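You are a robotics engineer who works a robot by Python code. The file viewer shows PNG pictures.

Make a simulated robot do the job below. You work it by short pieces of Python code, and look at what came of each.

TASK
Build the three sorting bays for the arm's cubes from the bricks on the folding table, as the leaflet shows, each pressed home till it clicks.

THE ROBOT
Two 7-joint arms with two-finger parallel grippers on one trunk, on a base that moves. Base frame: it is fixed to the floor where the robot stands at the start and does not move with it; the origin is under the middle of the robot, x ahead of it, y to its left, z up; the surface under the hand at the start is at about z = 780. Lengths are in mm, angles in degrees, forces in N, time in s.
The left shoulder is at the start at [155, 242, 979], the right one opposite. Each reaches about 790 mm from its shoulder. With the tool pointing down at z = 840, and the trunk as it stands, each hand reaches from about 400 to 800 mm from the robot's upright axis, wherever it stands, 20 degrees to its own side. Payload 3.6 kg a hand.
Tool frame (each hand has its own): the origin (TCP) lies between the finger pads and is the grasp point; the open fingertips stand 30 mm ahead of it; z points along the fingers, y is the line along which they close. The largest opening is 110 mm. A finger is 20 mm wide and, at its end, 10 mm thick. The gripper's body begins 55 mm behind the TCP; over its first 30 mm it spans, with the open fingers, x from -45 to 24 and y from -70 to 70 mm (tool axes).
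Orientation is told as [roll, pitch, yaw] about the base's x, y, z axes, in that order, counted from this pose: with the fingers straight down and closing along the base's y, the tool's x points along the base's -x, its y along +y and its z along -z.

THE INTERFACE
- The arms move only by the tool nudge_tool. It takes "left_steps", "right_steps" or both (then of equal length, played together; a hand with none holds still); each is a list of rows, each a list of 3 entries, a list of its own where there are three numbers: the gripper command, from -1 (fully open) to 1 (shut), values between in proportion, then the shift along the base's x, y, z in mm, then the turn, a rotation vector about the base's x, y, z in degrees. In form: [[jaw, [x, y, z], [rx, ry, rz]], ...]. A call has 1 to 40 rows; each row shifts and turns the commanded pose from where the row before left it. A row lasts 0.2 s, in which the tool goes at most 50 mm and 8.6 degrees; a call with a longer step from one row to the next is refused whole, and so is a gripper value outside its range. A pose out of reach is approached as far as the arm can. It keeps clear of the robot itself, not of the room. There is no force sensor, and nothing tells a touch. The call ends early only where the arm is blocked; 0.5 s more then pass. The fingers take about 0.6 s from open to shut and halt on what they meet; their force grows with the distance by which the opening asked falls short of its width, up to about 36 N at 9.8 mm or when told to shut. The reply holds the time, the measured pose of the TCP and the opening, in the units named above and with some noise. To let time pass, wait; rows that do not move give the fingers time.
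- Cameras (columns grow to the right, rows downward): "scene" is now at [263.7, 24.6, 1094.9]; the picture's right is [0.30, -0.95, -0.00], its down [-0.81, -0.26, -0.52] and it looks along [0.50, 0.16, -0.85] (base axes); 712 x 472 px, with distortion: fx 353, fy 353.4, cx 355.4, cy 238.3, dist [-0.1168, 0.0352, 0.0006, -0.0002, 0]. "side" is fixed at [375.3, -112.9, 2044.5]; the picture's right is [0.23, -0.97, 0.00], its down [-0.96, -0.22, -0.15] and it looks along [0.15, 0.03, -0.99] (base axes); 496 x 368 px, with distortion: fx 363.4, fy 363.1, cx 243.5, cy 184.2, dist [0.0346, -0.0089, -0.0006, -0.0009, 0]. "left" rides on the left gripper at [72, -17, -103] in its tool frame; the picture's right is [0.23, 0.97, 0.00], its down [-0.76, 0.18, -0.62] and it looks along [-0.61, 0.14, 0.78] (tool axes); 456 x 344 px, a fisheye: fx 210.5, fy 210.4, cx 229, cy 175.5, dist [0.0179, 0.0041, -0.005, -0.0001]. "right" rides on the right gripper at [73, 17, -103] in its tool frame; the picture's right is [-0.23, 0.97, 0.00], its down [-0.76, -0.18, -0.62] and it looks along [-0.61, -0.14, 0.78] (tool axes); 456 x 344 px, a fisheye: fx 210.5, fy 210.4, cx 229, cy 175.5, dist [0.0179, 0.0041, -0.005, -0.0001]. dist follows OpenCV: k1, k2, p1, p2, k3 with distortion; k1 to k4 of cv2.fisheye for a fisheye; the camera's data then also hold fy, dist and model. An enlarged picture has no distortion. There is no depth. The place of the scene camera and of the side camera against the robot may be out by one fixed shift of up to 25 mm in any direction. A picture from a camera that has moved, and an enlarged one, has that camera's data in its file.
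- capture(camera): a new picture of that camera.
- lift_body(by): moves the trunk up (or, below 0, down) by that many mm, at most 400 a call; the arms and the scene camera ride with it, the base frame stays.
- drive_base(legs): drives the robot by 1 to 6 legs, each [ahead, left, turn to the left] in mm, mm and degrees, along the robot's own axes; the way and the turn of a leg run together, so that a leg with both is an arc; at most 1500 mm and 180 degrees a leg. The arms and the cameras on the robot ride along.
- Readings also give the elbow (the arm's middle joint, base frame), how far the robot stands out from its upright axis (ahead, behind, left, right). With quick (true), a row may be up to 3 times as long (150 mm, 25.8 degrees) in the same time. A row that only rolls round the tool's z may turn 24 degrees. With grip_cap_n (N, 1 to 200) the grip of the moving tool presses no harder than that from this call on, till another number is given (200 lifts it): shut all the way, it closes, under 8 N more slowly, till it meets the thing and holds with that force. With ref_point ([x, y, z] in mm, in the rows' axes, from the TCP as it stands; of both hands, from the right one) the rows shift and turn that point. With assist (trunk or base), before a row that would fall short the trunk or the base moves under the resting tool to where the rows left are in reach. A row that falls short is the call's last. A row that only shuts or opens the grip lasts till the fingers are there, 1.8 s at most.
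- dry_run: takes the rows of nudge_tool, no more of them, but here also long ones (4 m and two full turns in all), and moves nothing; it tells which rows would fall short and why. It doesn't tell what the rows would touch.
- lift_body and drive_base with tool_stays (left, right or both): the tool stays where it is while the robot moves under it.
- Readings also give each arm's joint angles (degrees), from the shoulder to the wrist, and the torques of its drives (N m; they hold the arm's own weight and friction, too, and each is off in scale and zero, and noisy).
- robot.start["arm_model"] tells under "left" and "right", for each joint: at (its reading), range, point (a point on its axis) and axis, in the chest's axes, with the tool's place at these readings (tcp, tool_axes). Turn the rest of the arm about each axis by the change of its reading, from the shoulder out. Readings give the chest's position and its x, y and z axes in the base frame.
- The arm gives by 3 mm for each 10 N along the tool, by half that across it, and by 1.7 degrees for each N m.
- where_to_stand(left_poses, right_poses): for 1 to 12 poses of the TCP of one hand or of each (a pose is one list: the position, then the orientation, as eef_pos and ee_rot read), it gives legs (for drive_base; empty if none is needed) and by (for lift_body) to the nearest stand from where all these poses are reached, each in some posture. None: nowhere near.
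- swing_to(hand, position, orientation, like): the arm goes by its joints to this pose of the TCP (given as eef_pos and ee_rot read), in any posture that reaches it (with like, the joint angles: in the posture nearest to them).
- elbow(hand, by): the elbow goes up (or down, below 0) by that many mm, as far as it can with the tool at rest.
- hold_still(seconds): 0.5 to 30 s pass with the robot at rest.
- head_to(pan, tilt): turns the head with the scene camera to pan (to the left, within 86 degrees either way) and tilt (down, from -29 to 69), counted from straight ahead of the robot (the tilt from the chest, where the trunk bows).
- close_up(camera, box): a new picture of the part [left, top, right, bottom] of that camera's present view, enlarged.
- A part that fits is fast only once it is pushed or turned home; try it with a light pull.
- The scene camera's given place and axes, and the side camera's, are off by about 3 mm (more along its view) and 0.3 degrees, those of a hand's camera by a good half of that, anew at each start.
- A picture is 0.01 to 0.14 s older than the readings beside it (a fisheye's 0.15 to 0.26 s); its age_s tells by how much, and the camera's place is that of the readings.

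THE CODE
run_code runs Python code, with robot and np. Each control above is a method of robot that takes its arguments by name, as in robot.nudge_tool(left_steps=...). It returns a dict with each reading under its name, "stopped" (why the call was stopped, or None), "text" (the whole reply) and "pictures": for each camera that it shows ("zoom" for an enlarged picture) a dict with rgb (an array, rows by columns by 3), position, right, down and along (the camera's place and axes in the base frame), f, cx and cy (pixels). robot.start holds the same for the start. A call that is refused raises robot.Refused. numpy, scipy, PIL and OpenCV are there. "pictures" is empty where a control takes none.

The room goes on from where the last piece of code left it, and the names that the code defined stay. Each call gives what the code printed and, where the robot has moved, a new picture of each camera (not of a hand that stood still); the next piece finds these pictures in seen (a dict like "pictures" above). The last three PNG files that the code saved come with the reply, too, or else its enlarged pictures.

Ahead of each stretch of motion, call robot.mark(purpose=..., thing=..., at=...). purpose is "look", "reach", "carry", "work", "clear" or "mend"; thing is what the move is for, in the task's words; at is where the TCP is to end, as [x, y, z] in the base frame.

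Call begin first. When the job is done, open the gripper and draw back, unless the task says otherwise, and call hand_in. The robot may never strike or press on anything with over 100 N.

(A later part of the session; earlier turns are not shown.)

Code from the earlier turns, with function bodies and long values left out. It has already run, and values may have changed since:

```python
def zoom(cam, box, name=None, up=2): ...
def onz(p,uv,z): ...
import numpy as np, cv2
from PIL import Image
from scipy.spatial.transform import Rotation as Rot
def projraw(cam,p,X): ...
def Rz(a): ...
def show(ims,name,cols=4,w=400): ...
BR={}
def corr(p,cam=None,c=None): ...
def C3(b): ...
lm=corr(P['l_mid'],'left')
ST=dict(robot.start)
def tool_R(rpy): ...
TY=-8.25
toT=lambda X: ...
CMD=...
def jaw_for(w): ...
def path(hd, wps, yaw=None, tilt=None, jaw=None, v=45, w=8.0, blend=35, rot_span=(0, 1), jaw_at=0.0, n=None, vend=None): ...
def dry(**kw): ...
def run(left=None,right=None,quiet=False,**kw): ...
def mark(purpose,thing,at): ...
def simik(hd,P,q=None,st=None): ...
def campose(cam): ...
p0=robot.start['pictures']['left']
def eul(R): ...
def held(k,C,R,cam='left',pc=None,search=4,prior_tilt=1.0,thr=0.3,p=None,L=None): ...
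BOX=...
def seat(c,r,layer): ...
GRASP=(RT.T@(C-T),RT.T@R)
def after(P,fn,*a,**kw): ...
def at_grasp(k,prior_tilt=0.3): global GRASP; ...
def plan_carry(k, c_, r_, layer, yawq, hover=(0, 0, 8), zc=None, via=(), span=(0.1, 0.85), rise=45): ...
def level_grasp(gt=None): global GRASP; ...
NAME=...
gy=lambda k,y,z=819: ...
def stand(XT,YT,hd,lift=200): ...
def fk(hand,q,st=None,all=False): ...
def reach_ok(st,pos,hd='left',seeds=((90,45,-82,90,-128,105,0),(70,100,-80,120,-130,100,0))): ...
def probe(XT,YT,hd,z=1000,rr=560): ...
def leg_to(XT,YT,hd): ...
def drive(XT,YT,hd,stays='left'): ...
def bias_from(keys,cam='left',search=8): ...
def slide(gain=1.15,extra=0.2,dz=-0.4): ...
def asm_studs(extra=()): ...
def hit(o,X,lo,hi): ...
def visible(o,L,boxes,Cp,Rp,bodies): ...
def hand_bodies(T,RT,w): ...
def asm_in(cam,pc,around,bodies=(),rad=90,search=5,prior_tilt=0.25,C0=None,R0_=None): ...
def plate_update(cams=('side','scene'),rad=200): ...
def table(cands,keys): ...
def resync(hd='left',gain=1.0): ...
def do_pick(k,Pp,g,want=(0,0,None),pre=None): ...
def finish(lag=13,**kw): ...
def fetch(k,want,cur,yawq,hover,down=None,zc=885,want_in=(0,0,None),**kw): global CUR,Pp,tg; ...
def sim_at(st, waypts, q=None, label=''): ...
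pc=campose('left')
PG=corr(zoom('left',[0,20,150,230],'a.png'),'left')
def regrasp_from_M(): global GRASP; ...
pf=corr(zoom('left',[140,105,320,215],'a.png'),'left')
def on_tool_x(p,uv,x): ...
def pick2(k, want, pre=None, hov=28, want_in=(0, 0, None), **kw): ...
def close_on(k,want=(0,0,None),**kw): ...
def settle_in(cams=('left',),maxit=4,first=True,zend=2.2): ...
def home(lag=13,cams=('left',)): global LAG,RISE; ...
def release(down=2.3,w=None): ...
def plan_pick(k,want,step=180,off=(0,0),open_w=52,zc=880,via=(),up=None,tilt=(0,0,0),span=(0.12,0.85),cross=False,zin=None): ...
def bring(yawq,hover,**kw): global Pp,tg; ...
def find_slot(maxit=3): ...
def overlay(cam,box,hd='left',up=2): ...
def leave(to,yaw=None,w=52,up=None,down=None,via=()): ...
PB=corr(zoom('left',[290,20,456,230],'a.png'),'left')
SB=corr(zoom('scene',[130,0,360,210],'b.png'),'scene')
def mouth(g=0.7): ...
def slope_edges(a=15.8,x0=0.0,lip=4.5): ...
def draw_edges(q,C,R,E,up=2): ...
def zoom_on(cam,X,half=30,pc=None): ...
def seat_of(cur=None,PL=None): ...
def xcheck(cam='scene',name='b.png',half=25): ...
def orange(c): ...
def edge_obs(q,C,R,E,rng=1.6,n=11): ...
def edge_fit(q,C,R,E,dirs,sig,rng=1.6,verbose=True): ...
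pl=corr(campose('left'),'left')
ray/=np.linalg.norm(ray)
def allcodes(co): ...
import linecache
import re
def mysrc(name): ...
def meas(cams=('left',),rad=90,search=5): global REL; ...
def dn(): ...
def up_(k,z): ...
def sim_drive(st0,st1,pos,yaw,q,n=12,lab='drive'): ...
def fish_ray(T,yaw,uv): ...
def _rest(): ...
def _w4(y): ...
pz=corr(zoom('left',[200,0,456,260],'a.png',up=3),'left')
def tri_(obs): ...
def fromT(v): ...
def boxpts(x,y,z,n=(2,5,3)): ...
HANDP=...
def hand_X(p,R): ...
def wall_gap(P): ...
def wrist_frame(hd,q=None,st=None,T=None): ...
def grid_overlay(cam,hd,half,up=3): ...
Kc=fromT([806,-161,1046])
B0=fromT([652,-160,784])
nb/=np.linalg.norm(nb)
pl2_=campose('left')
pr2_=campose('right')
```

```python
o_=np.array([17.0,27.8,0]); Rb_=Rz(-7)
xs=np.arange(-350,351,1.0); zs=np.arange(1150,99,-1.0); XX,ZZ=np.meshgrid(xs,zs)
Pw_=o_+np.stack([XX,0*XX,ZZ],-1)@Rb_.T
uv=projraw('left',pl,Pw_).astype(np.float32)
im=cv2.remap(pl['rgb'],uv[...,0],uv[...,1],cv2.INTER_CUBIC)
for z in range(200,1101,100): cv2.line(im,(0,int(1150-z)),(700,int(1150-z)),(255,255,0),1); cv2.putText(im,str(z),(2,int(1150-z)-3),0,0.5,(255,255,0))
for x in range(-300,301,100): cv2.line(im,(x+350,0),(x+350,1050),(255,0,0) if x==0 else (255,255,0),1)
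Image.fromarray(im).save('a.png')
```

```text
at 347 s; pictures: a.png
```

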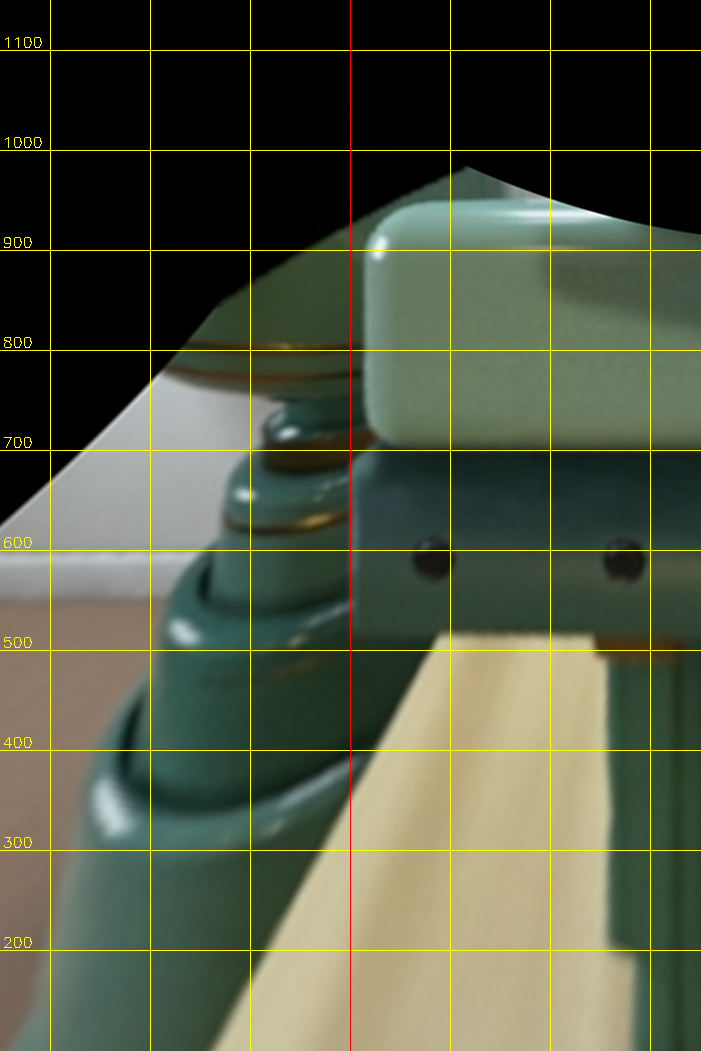

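```python
Kt=np.array([806,-160,1046.]); Bt=np.array([652,-160,784.]); eb=(Kt-Bt)/np.linalg.norm(Kt-Bt); Lb=np.linalg.norm(Kt-Bt)
def segd(X,a,b):
    t=np.clip((X-a)@(b-a)/((b-a)@(b-a)),0,1); return np.linalg.norm(X-a-t[:,None]*(b-a),axis=1)
def room(X,r):
    s=np.clip((X-Bt)@eb,0,Lb); Q=Bt+s[:,None]*eb; Q[:,1]=np.clip(X[:,1],-590,-160)
    o={'board':np.linalg.norm(X-Q,axis=1)-3,'prop':segd(X,np.array([834,-245,784.]),np.array([772,-247,988.]))-8,'wall':973-X[:,0],'sidew':X[:,1]+608}
    for k in ('jeans','tray','clothes'):
        lo,hi=map(np.array,BOX[k]); o[k]=np.linalg.norm(np.maximum(np.maximum(lo-X,X-hi),0),axis=1)
    return {k:float((v-r).min()) for k,v in o.items()}
def body(hd,q,st,p=None,R=None,w=90):
    T,RT,pts,ax=fk(hd,q,st,True); A=[]
    for a,b,r0,r1 in((pts[1],pts[3],52,55),(pts[3],pts[5],48,38)):
        for t in np.linspace(0,1,20): A.append([*(a+(b-a)*t),r0+(r1-r0)*min(1,t*2.2)])
    A.append([*pts[5],49]); A=np.array(A)
    F=np.vstack([boxpts((-10,10),(s*w/2,s*(w/2+15)),(-55,30),(2,2,5)) for s in(1,-1)]); H=np.vstack([HANDP,F])
    Hp=np.c_[T+H[:,:3]@RT.T,H[:,3]]
    return A,Hp
def check2(P,q=None,st=None,label='',w=90,hd='left'):
    st=st or ST; o=simik(hd,P,q,st); m={}
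    for a in o:
        for nm,B in zip(('arm','hand'),body(hd,a[0],st,w=w)):
            for k,v in room(B[:,:3]@Rz(TY),B[:,3]).items(): m[nm+'-'+k]=min(m.get(nm+'-'+k,1e9),v)
    print(label,len(P),'rows; q',o[-1][0].round().astype(int).tolist(),'err',round(max(a[1] for a in o),1),'elbT',toT(o[-1][2][3]).round().astype(int).tolist(),{k:int(v) for k,v in m.items() if v<60})
    return o[-1][0]
LAM=16.; b=BR['W4b']; yw=b['yaw']+360; u_=-Rz(yw)[:,0]; n_=Rz(yw)[:,1]
tl=LAM*np.array([-u_[1],u_[0],0]); Rg=Rot.from_rotvec(np.radians(tl)).as_matrix()@tool_R([0,0,yw])
gq=C3(b)+7.2*u_+[0,0,15.4]-22.5*n_; print(toT(gq).round(1),(Rg.T@(C3(b)-gq)).round(1),toT(Rg[:,2]).round(2))
hv=gq+45*u_-6*n_+[0,0,28]
w0=fromT([625,440,915]); c=CMD['left']
Pr=release(down=dn()); Pu=after(Pr,path,'left',[[c['pos'][0],c['pos'][1],908],w0],yaw=228,tilt=[0,0,0],jaw=jaw_for(90),jaw_at=0.45,blend=25,rot_span=(0.25,1))
qa=check2(Pr+Pu,label='leave',w=50)
def ride(p,X0,X1):
    o0=fromT([X0[0],X0[1],0]); o1=fromT([X1[0],X1[1],0]); return o1+Rz(X1[2]-X0[2])@(p-o0)
X0=(136,76,-32.9)
for X3 in ((142,-15,-66),(142,10,-70),(144,-30,-62)):
    st=stand(*X3); p=ride(w0,X0,X3); y=228+X3[2]-X0[2]
    keep=dict(CMD['left']); CMD['left'].update(pos=p,R=tool_R([0,0,y]),yaw=y)
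    P1=path('left',[hv+55*u_-22*n_+[0,0,30],hv],yaw=yw,tilt=tl,rot_span=(0,0.7),blend=35,v=35)
    P2=after(P1,path,'left',[gq+14*u_+[0,0,17],gq],v=14,blend=6)
    CMD['left'].update(keep)
    print(X3,toT(p).round()); q1=check2(P1,qa,st,'  in'); check2(P2,q1,st,'  down')
    mm=1e9
    for t in np.linspace(0,1,9):
        s=stand(*(np.array(X0)+(np.array(X3)-X0)*t)); A,H=body('right',ST['right_joint angles'],s,w=110); B=np.vstack([A,H]); mm=min(mm,room(B[:,:3]@Rz(TY),B[:,3])['sidew'])
    print('  right arm to side wall',round(mm))
Image.fromarray(seen['side']['rgb']).save('a.png')
```

```text
[ 889.  -198.1  820. ] [-2.7 22.5 16.8] [-0.01 -0.28 -0.96]
leave 12 rows; q [133, 112, -129, 115, -139, 109, 53] err 0.2 elbT [365, 566, 1114] {}
(142, -15, -66) [750.  23. 915.]
  in 13 rows; q [110, 61, -147, 62, -55, 51, 108] err 0.2 elbT [700, 53, 1190] {'arm-board': 49, 'arm-wall': 37, 'hand-board': 46, 'hand-wall': 14, 'hand-jeans': 48}
  down 6 rows; q [100, 50, -146, 49, -41, 51, 103] err 0.1 elbT [694, -6, 1162] {'arm-board': 19, 'arm-wall': 32, 'hand-board': 40, 'hand-prop': 23, 'hand-wall': 9}
  right arm to side wall 51
(142, 10, -70) [752.   5. 915.]
  in 13 rows; q [111, 65, -147, 63, -57, 51, 110] err 0.2 elbT [704, 58, 1189] {'arm-board': 49, 'arm-wall': 37, 'hand-board': 45, 'hand-wall': 14, 'hand-jeans': 48}
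  down 6 rows; q [100, 53, -146, 49, -42, 51, 104] err 0.1 elbT [697, -2, 1163] {'arm-board': 21, 'arm-wall': 32, 'hand-board': 40, 'hand-prop': 23, 'hand-wall': 9}
  right arm to side wall 62
(144, -30, -62) [748.  50. 915.]
  in 13 rows; q [108, 56, -146, 60, -52, 51, 107] err 0.2 elbT [696, 48, 1190] {'arm-board': 49, 'arm-wall': 37, 'hand-board': 46, 'hand-wall': 14, 'hand-jeans': 45}
  down 6 rows; q [99, 45, -146, 47, -40, 52, 101] err 0.1 elbT [689, -8, 1158] {'arm-board': 18, 'arm-wall': 32, 'hand-board': 40, 'hand-prop': 23, 'hand-wall': 9}
  right arm to side wall 36
at 347 s; pictures: a.png
```

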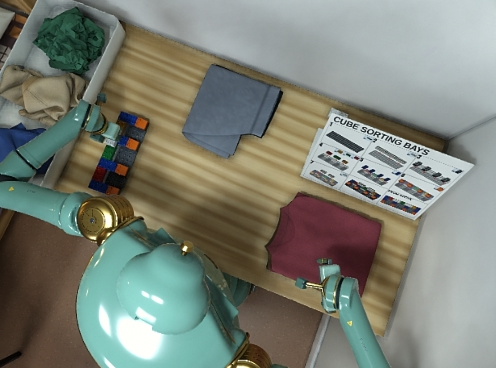

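```python
Pr=release(down=dn(),w=44); c=CMD['left']
Pu=after(Pr,path,'left',[[c['pos'][0],c['pos'][1],908],w0],yaw=228,tilt=[0,0,0],jaw=jaw_for(94),jaw_at=0.45,blend=25,rot_span=(0.25,1)); Pu+=[Pu[-1]]
t=dry(left=Pr+Pu); assert 'every row' in t
mark('clear',NAME['W4a'],w0); run(left=Pr+Pu)
plate_update(('side','scene'))
p_=zoom_on('scene',seat(11.5,0.5,3)-[0,0,20],half=50); Image.fromarray(p_['rgb']).resize((1424,950),Image.LANCZOS).save('b.png')
X3=(142,28,-70); print(toT(ride(w0,X0,X3)).round())
mark('reach',NAME['W4b'],gq)
drive(*X3,stays=None)
print(CMD['left']['pos'],CMD['left']['yaw'],toT(ST['left_T']).round(),toT(ST['left_elbow']).round())
Image.fromarray(campose('side')['rgb']).save('a.png')
```

```text
t=349.8 left tcp [681.4 343.8 916.1] [  -0.37    0.03 -131.88] err [-0.2 -1.9  1.1] [0.27 0.25 0.12] w 93.8 q [123, 109, -122, 115, -133, 103, 57] elb [447, 508, 1137]
side plate [548.53 380.48 791.42] [548.5  380.38 791.68] [-0.03  0.02 -6.71] 75 0.19
scene plate [549.54 378.76 791.91] [549.66 378.93 791.68] [-0.03 -0.02 -6.78] 60 0.08
[752.  23. 915.]
leg [ 37.9 -31.8 -37.1]
base [148.0, 4.1, -70.0] T [146.  25.   0.] chest [163.4, -43.2, 1186.9] out [411.0, 299.0, 633.0, 586.0]
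t=352.2 left tcp [746.2 -87.8 915. ] [  -0.27    0.16 -169.36] err [  64.5 -433.5    0. ] [  0.31  -0.01 -37.36] w 93.8 q [123, 109, -122, 115, -133, 103, 57] elb [662, 186, 1137]
[746.15631097 -87.77900655 915.02686983] 190.6444112315536 [751.  20. 915.] [ 628.  279. 1137.]
at 352 s; pictures: scene, right, left, side, b.png, a.png
```

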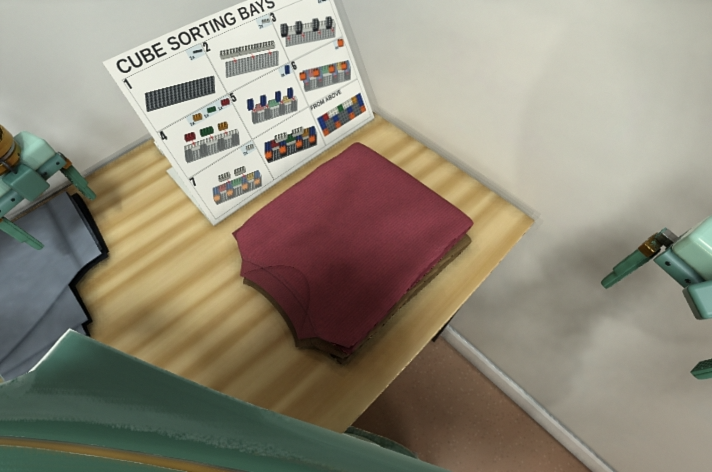

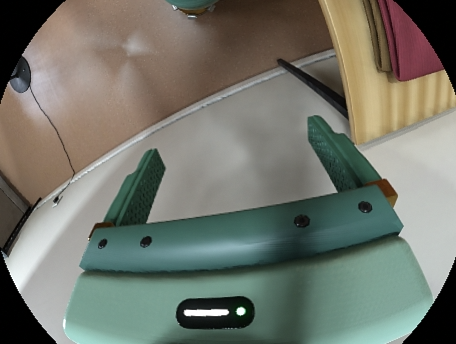

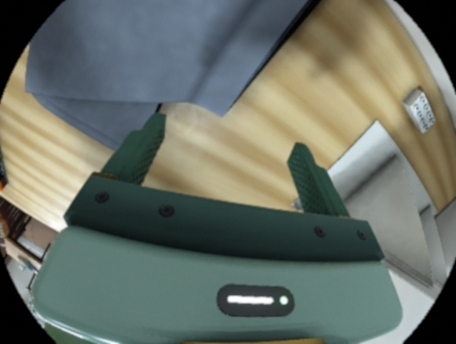

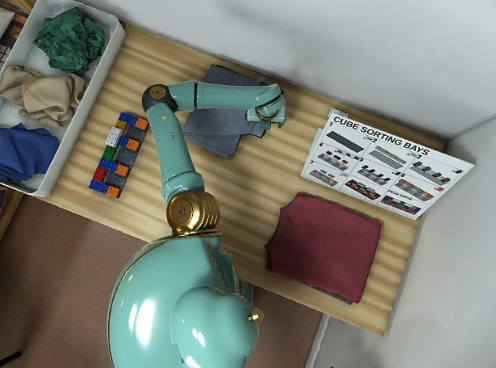

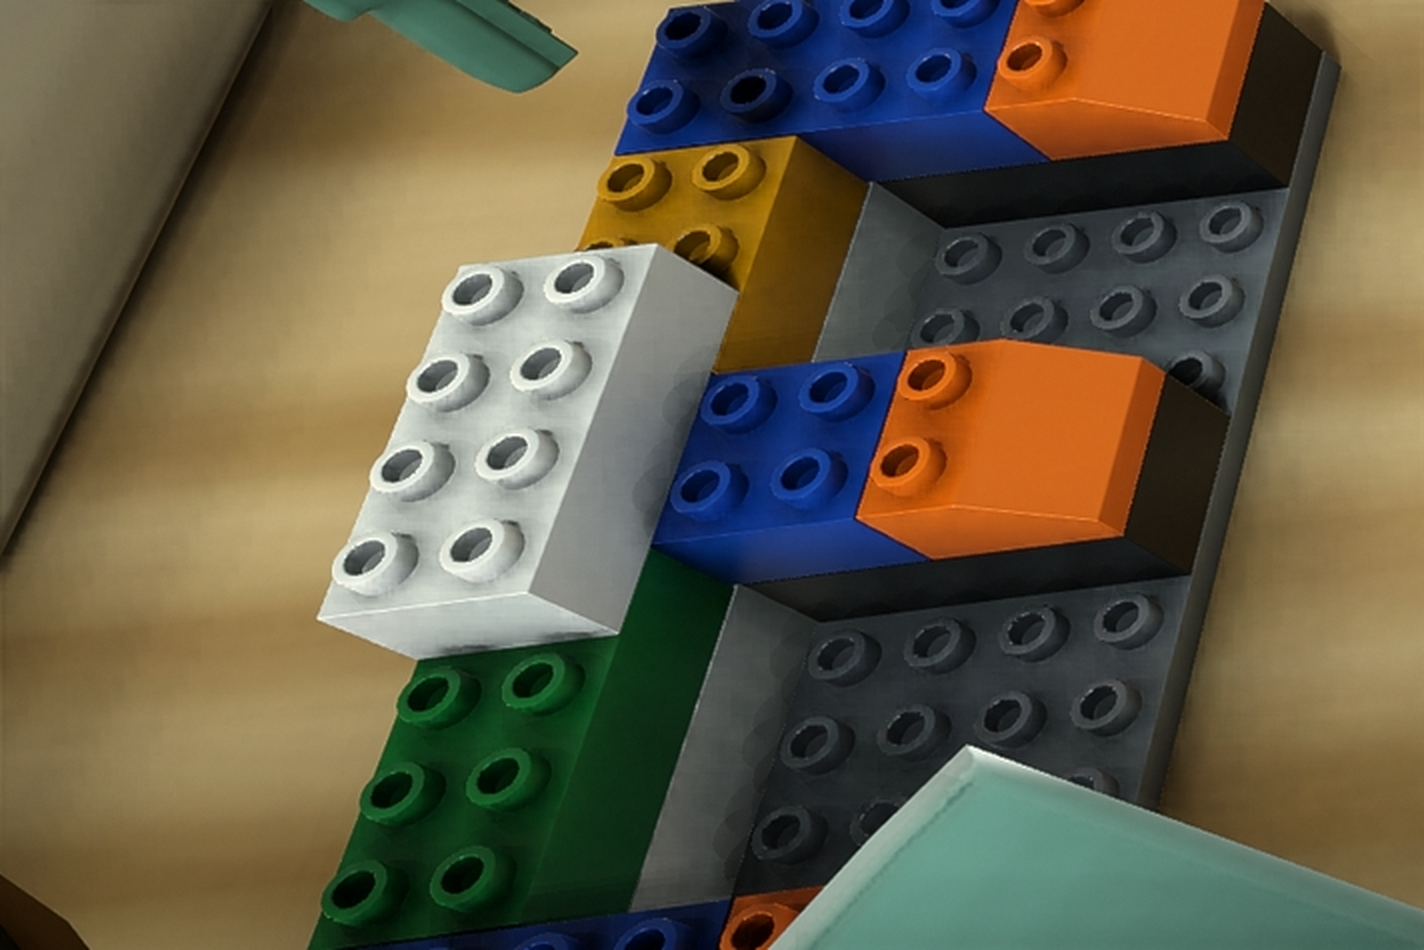

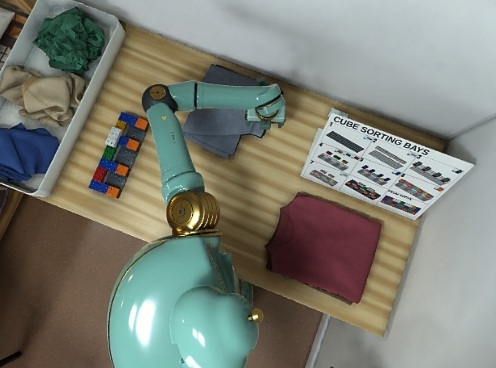

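```python
bias_from(['W4b'],'left',search=6); bias_from(['W4b'],'side',search=4)
pn=corr(zoom('left',[340,60,456,300],'a.png',up=3),'left')
gq=C3(b)+7.2*u_+[0,0,15.4]-24.5*n_; hv=gq+45*u_-6*n_+[0,0,28]
P1=path('left',[hv+55*u_-25*n_+[0,0,30],hv],yaw=yw,tilt=tl,rot_span=(0,0.7),blend=35,v=30); P1+=[P1[-1]]*2
P2=after(P1,path,'left',[gq+14*u_+[0,0,17],gq],v=14,blend=6)
q1=check2(P1,label='in',w=94); check2(P2,q1,label='down',w=94); print(dry(left=P1+P2)[:200]); print(wall_gap(P1+P2).round().astype(int).tolist())
```

```text
left W4b failed IndexError('index 0 is out of bounds for axis 0 with size 0')
side W4b vs map [-0.6  0.2  1.4] [-0.  -0.1 -0. ] -0.03 4 0.01
in 16 rows; q [107, 63, -142, 60, -58, 52, 112] err 0.1 elbT [703, 64, 1184] {'arm-board': 47, 'arm-wall': 39, 'hand-board': 44, 'hand-wall': 16, 'hand-jeans': 46}
down 6 rows; q [96, 52, -138, 45, -48, 53, 106] err 0.1 elbT [694, 7, 1152] {'arm-board': 21, 'arm-wall': 34, 'hand-board': 38, 'hand-prop': 23, 'hand-wall': 11}
every row is in reach
[122, 116, 111, 109, 103, 91, 80, 70, 60, 49, 37, 26, 19, 16, 16, 16, 16, 14, 12, 12, 12, 12]
at 352 s; pictures: scene, side, a.png
```

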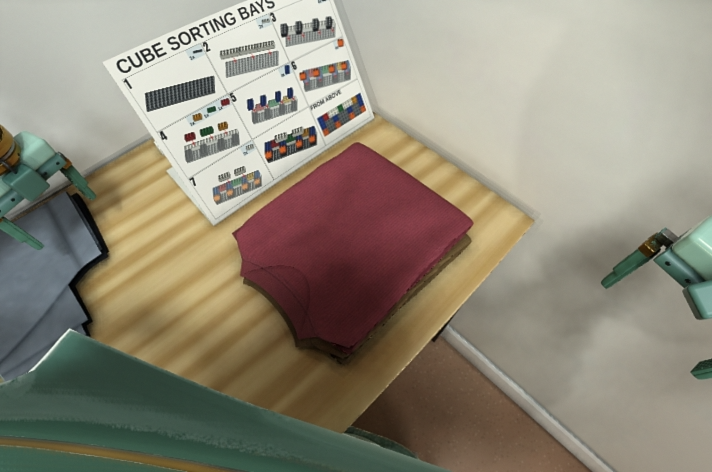

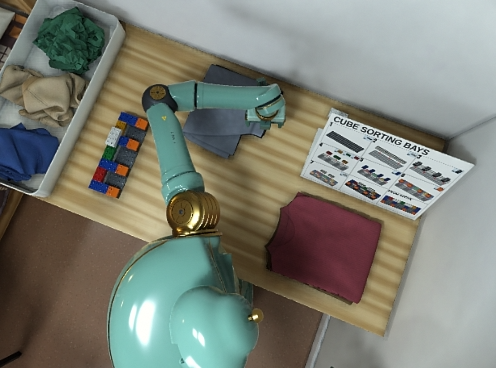

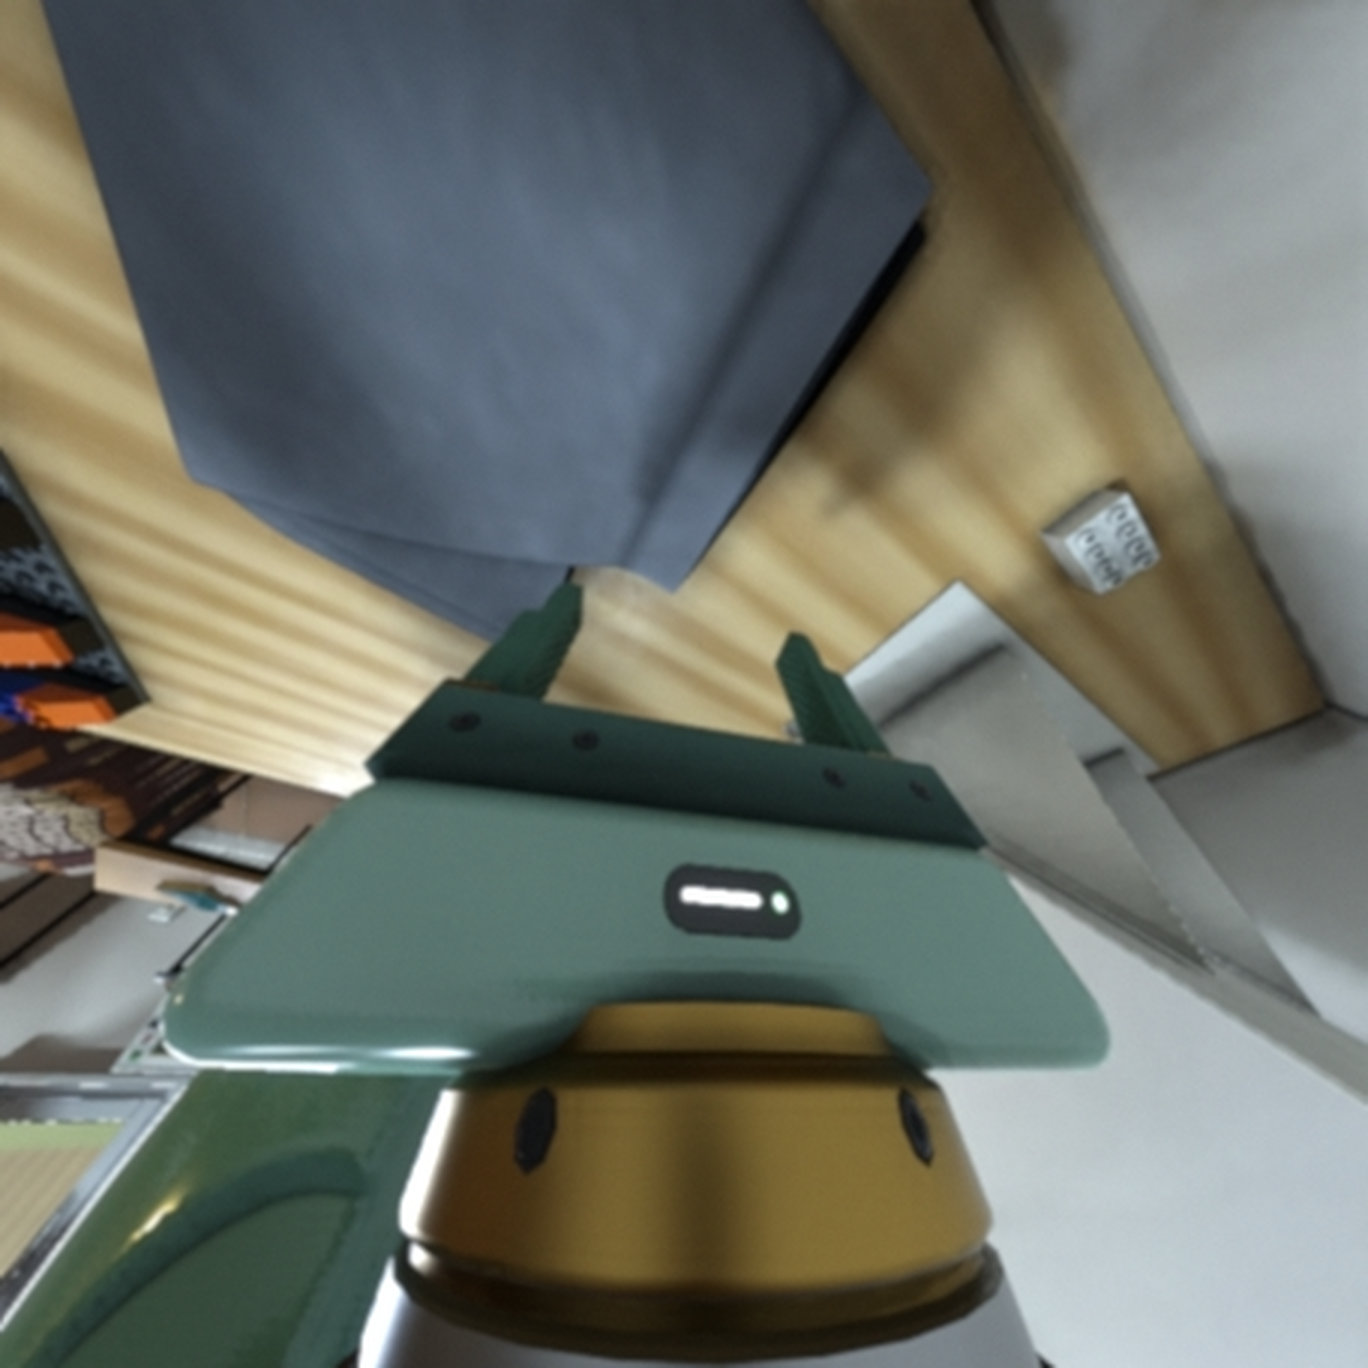

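```python
print('brick',toT(onz(pn,np.array([1117,545.])/3,804)).round(),'edge',toT(onz(pn,np.array([1200,465.])/3,780.5)).round(),toT(onz(pn,np.array([1080,215.])/3,780.5)).round(),'gusset foot',toT(onz(pn,np.array([1005,648.])/3,784)).round())
assert toT(onz(pn,np.array([1080,215.])/3,780.5))[0]>961
mark('reach',NAME['W4b'],gq); run(left=P1)
Image.fromarray(at_grasp('W4b')).save('a.png')
print(toT(ST['left_T']).round(1),toT(ST['left_elbow']).round(),wall_gap([(ST['left_T'],ST['left_R'])]))
pr=corr(zoom('side',[260,60,370,142],'b.png',up=3),'side')
pn2=corr(zoom('left',[60,0,420,250],'c.png',up=3),'left')
```

```text
brick [ 909. -204.  804.] edge [ 965. -218.  780.] [966. -48. 780.] gusset foot [ 833. -252.  784.]
t=355.4 left tcp [ 849.8 -276.7  849. ] [  -0.23  -16.18 -100.3 ] err [-1.8  1.2  1. ] [-0.14  0.25  0.05] w 93.8 q [97, 68, -122, 62, -75, 58, 116] elb [707, -16, 1164]
W4b in tool [-41.03  30.19  57.98] yaw diff -0.3 n 8 rms 0.015 vs map [-2.9 -2.   0. ]
[ 880.7 -151.9  849. ] [ 702.   86. 1164.] [17.82347492]
at 355 s; pictures: scene, left, side, a.png, b.png, c.png
```

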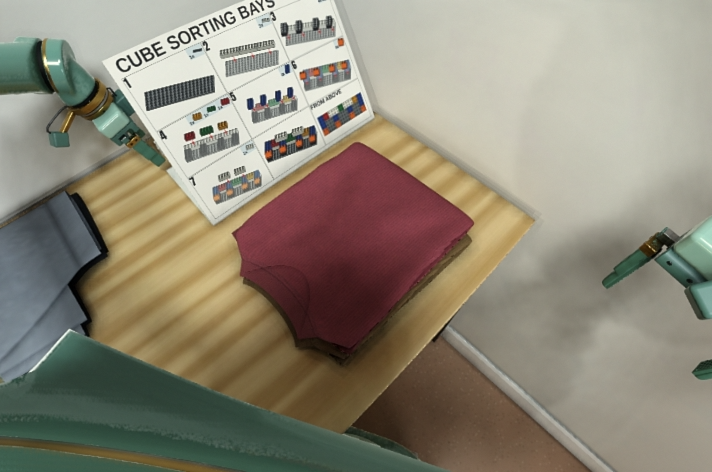

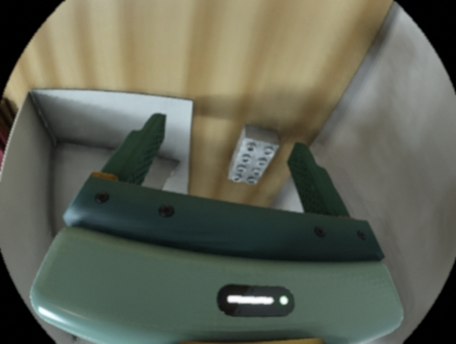

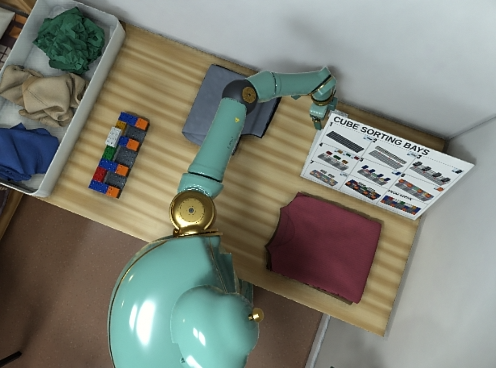

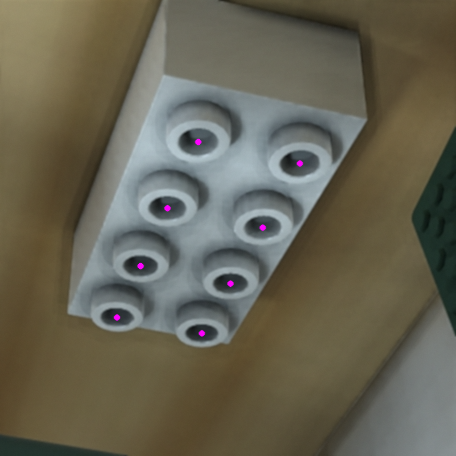

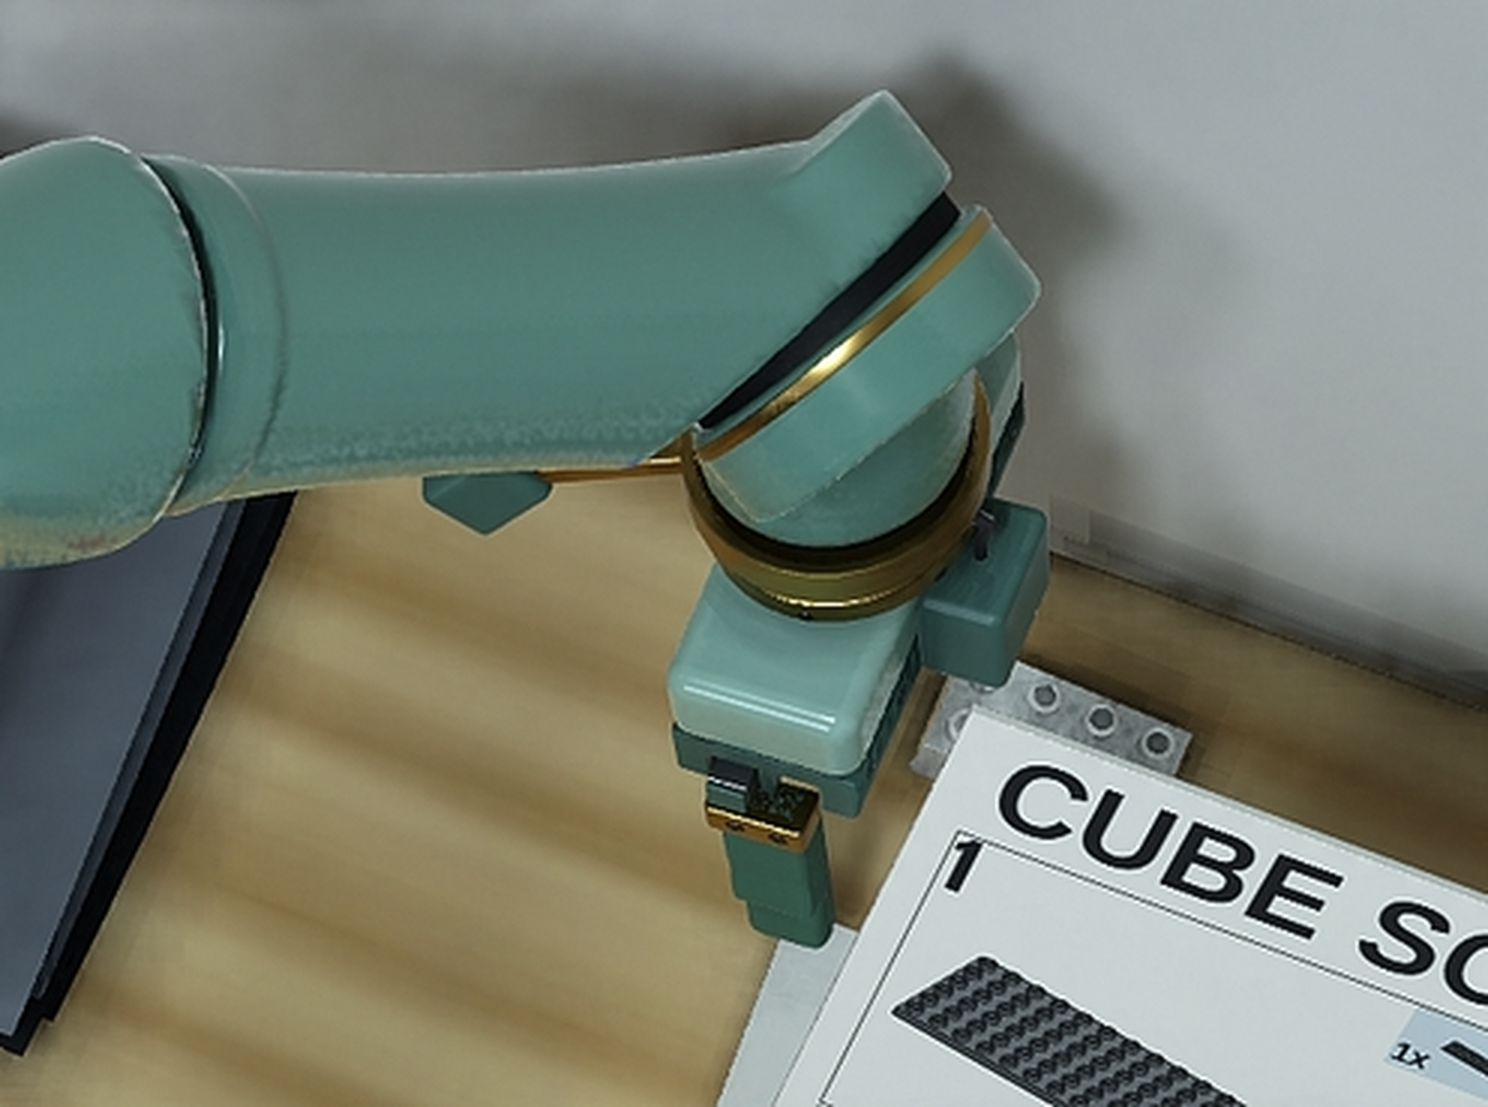

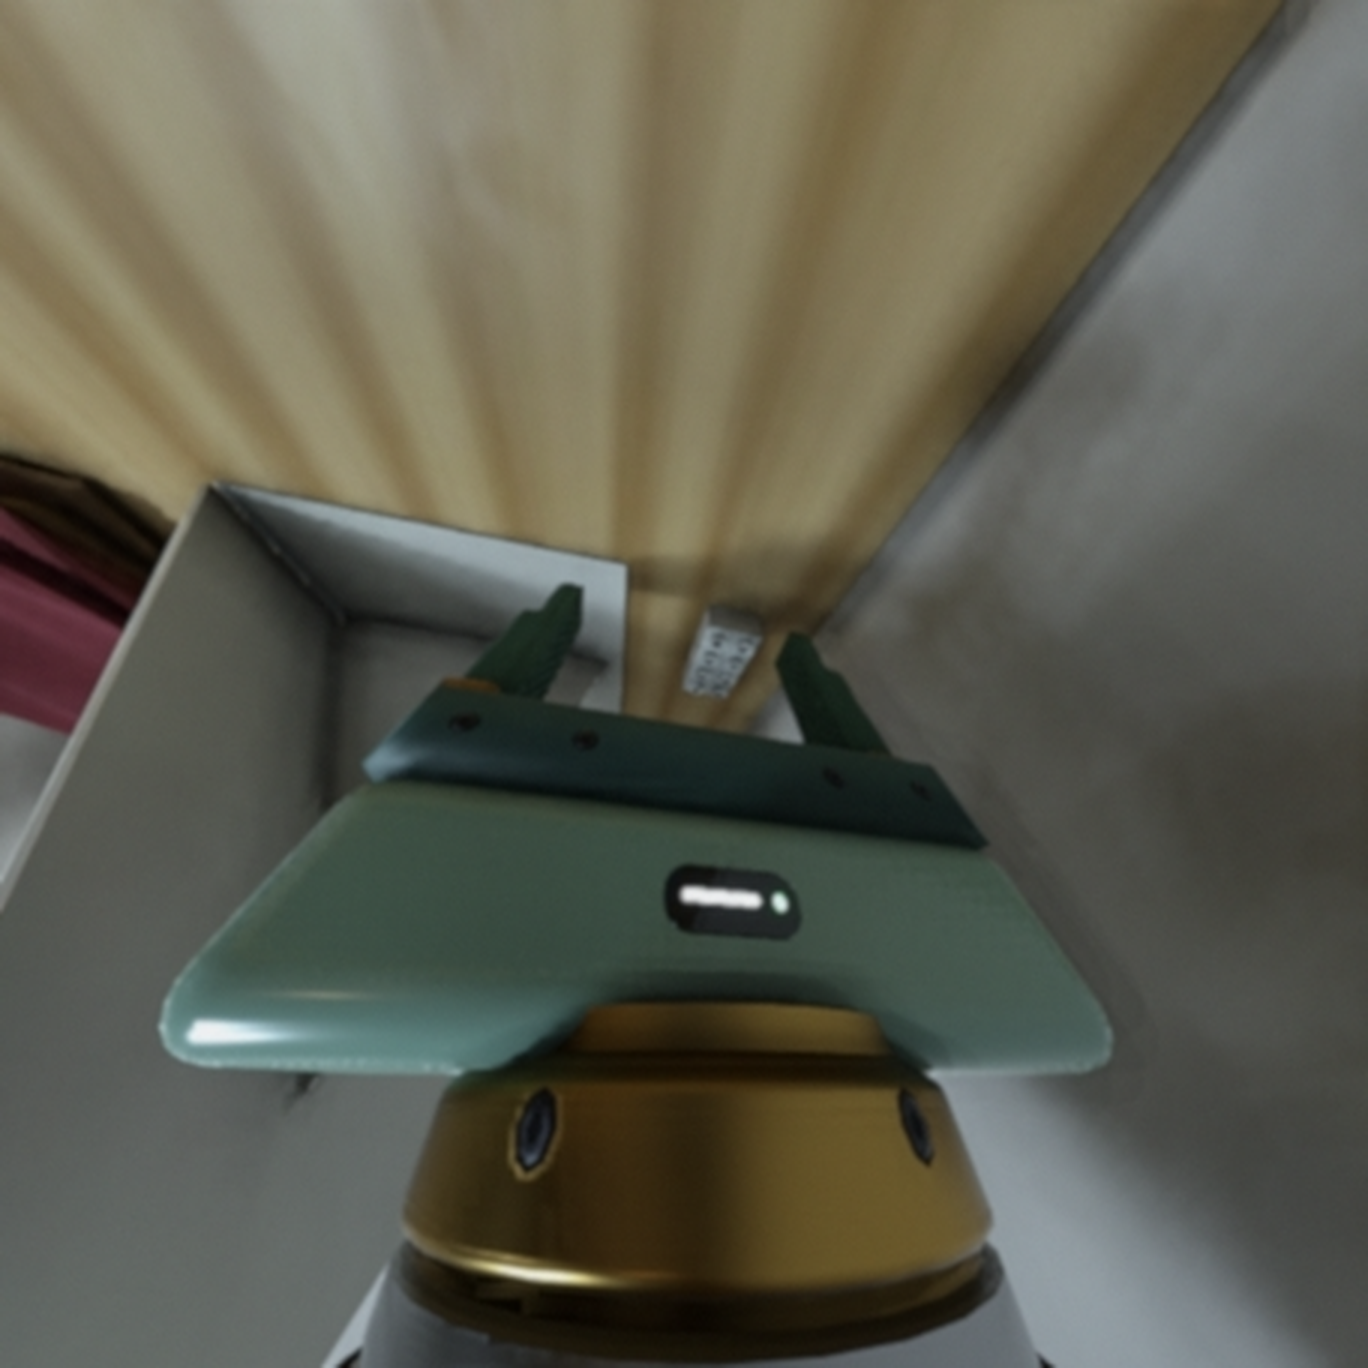

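```python
w=np.array([-2.7,24.5,16.8]); d=ST['left_R']@(GRASP[0]-w); c=CMD['left']; p=c['pos']
print('edge',[toT(onz(pn2,np.array(uv)/3.,780.5)).round(1).tolist() for uv in ((1280,5),(1000,388),(830,615))],'move',toT(d).round(1))
P2=path('left',[p+d+14*u_+[0,0,17],p+d],v=11,blend=6); P2+=[P2[-1]]*2
qq=check2(P2,label='down',w=94); t=dry(left=P2); assert 'every row' in t
A,H=body('left',qq,ST,w=94); cl=room(A[:,:3]@Rz(TY),A[:,3]); assert cl['board']>15
mark('reach',NAME['W4b'],p+d); run(left=P2)
Image.fromarray(at_grasp('W4b')).save('a.png')
pr=corr(zoom('side',[260,60,370,142],'b.png',up=3),'side')
A,H=body('left',ST['left_joint angles'],ST,w=94); print({k:int(v) for k,v in room(A[:,:3]@Rz(TY),A[:,3]).items()})
```

```text
edge [[965.0, -10.1, 780.5], [966.3, -65.8, 780.5], [966.5, -168.7, 780.5]] move [  3.8 -48.5 -28.9]
down 10 rows; q [89, 55, -119, 46, -67, 58, 111] err 0.1 elbT [695, 21, 1134] {'arm-board': 23, 'arm-wall': 35, 'hand-board': 37, 'hand-prop': 20, 'hand-wall': 11}
t=358.4 left tcp [ 848.  -327.5  820.2] [  -0.24  -16.18 -100.37] err [-0.5 -1.1  1.1] [-0.13  0.26 -0.02] w 93.8 q [89, 55, -118, 46, -68, 59, 111] elb [693, -76, 1136]
W4b in tool [-0.92 23.74 16.58] yaw diff -0.26 n 8 rms 0.022 vs map [-1.9 -2.4 -0.2]
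{'board': 23, 'prop': 94, 'wall': 35, 'sidew': 409, 'jeans': 197, 'tray': 580, 'clothes': 606}
at 358 s; pictures: scene, left, side, a.png, b.png
```

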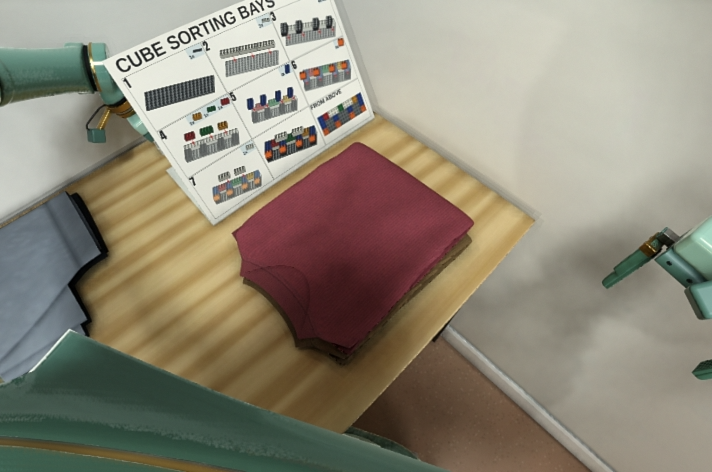

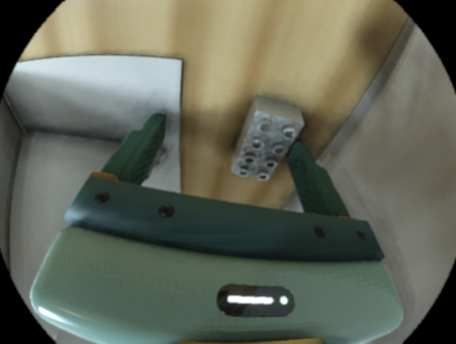

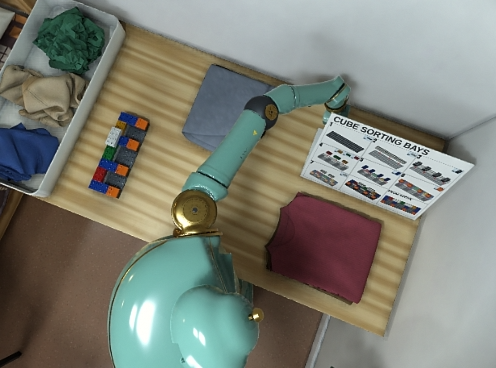

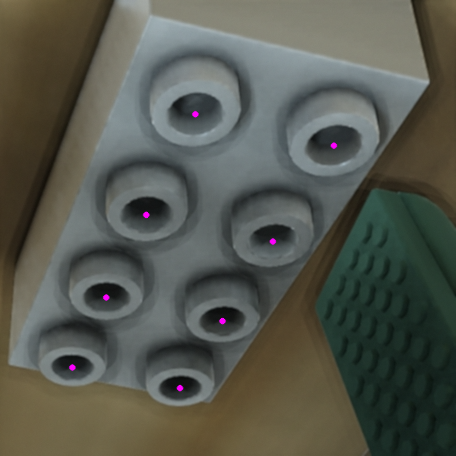

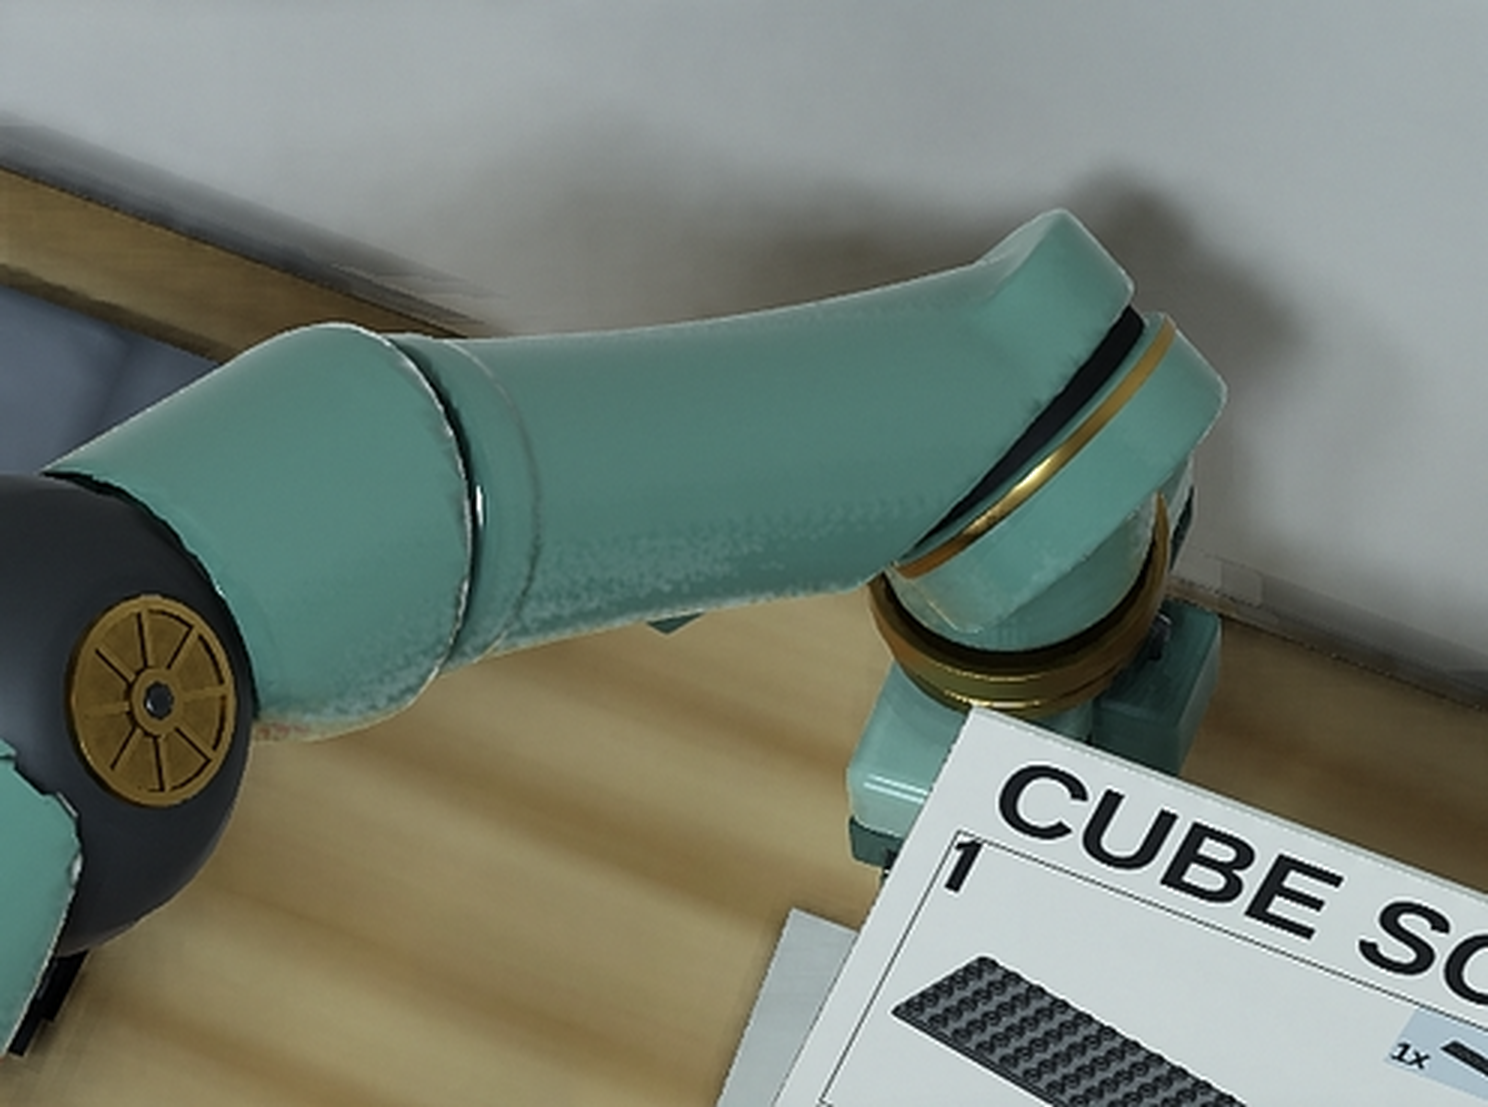

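```python
c=CMD['left']
Ps=[(c['pos'],c['R'],jaw_for(x),c['yaw']) for x in (76,58,42)]+[(c['pos'],c['R'],1.0,c['yaw'])]*2
run(left=Ps)
Cn=ST['left_T']+ST['left_R']@np.array([GRASP[0][0],0,GRASP[0][2]]); BR['W4b']['x'],BR['W4b']['y']=Cn[0],Cn[1]
im=at_grasp('W4b',prior_tilt=1.5); Image.fromarray(im).save('a.png')
print('brick attitude',eul(ST['left_R']@GRASP[1]).round(2),ST['left_grip_width'])
```

```text
t=360.1 left tcp [ 847.1 -326.3  820.5] [  -0.2   -16.09 -100.29] err [-1.3  0.2  1.3] [-0.05  0.21  0.08] w 30.4 q [89, 56, -118, 46, -68, 58, 112] elb [692, -80, 1136]
W4b in tool [-1.99  0.11 17.78] yaw diff 0.1 n 8 rms 0.047 vs map [-0.1 -1.4 -0.7]
brick attitude [  -0.19   -0.31 -100.19] 30.4
at 360 s; pictures: scene, left, side, a.png
```

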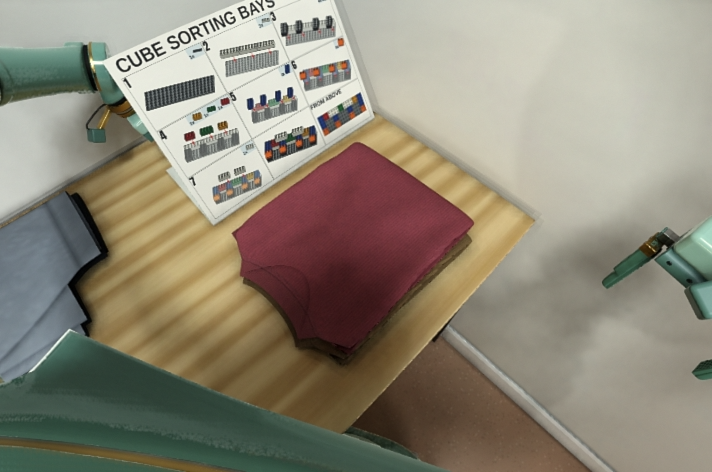

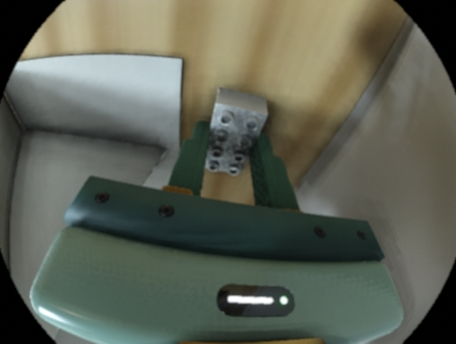

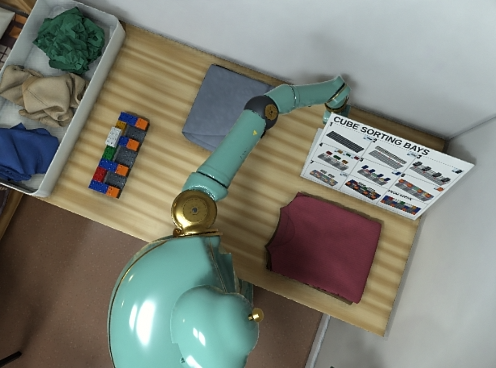

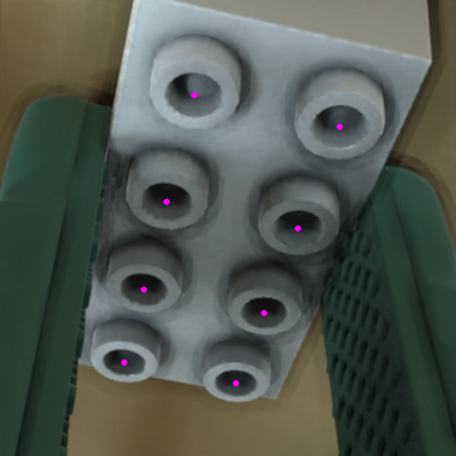

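```python
level_grasp(); resync(gain=0.5); CUR=('W4b',5.5,0.5,3); c=CMD['left']; p=c['pos']
BR['PL'].update(x=549.0,y=379.7,yaw=-6.75)
def lean(y): u=-Rz(y)[:,0]; return LAM*np.array([-u[1],u[0],0])
w1=fromT([715,70,920]); y1=185
Po=path('left',[p+12*u_+[0,0,20],p+95*u_-14*n_+[0,0,58],w1],yaw=y1,tilt=lean(y1),rot_span=(0.45,1),blend=30,v=36); Po+=[Po[-1]]
qo=check2(Po,label='out',w=31); print(wall_gap(Po).round().astype(int).tolist(),dry(left=Po)[:60])
X0=(146,25,-70.0)
for X4 in ((138,70,-34),(125,70,-30),(138,70,-40),(110,60,-28)):
    st=stand(*X4); pp=ride(w1,X0,X4); y=y1+X4[2]-X0[2]; keep=dict(c)
    c.update(pos=pp,R=Rz(X4[2]-X0[2])@Po[-1][1],yaw=y)
    Pp,tg=plan_carry(*CUR,173,hover=(0,0,0),zc=918,span=(0,0.8)); c.update(keep)
    print(X4,toT(pp).round(),toT(tg).round(),end=' '); check2(Pp,qo,st,w=31)
    mm=1e9
    for t in np.linspace(0,1,9):
        s=stand(*(np.array(X0)+(np.array(X4)-X0)*t)); A,H=body('right',ST['right_joint angles'],s,w=110); B=np.vstack([A,H]); mm=min(mm,room(B[:,:3]@Rz(TY),B[:,3])['sidew'])
    print('  right arm to side wall',round(mm))
Image.fromarray(seen['side']['rgb']).save('a.png')
```

```text
out 18 rows; q [103, 115, -108, 112, -113, 100, 40] err 0.1 elbT [600, 311, 1164] {'arm-board': 26, 'arm-wall': 35, 'hand-board': 37, 'hand-prop': 32, 'hand-wall': 12, 'hand-jeans': 53}
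[13, 14, 18, 23, 39, 59, 70, 79, 87, 96, 106, 114, 114, 115, 119, 126, 130, 130] every row is in reach
(138, 70, -34) [572. 441. 920.] [447. 485. 865.]  12 rows; q [89, 129, -115, 126, -124, 89, -2] err 0.0 elbT [265, 567, 1198] {}
  right arm to side wall 61
(125, 70, -30) [532. 470. 920.] [447. 485. 865.]  13 rows; q [89, 120, -113, 124, -124, 91, 0] err 0.2 elbT [266, 581, 1191] {}
  right arm to side wall 57
(138, 70, -40) [608. 393. 920.] [447. 485. 865.]  12 rows; q [89, 139, -117, 125, -124, 88, -6] err 0.2 elbT [263, 544, 1204] {}
  right arm to side wall 69
(110, 60, -28) [503. 474. 920.] [447. 485. 865.]  13 rows; q [90, 114, -112, 120, -122, 92, -1] err 0.1 elbT [262, 577, 1187] {}
  right arm to side wall 47
at 360 s; pictures: scene, side, a.png
```

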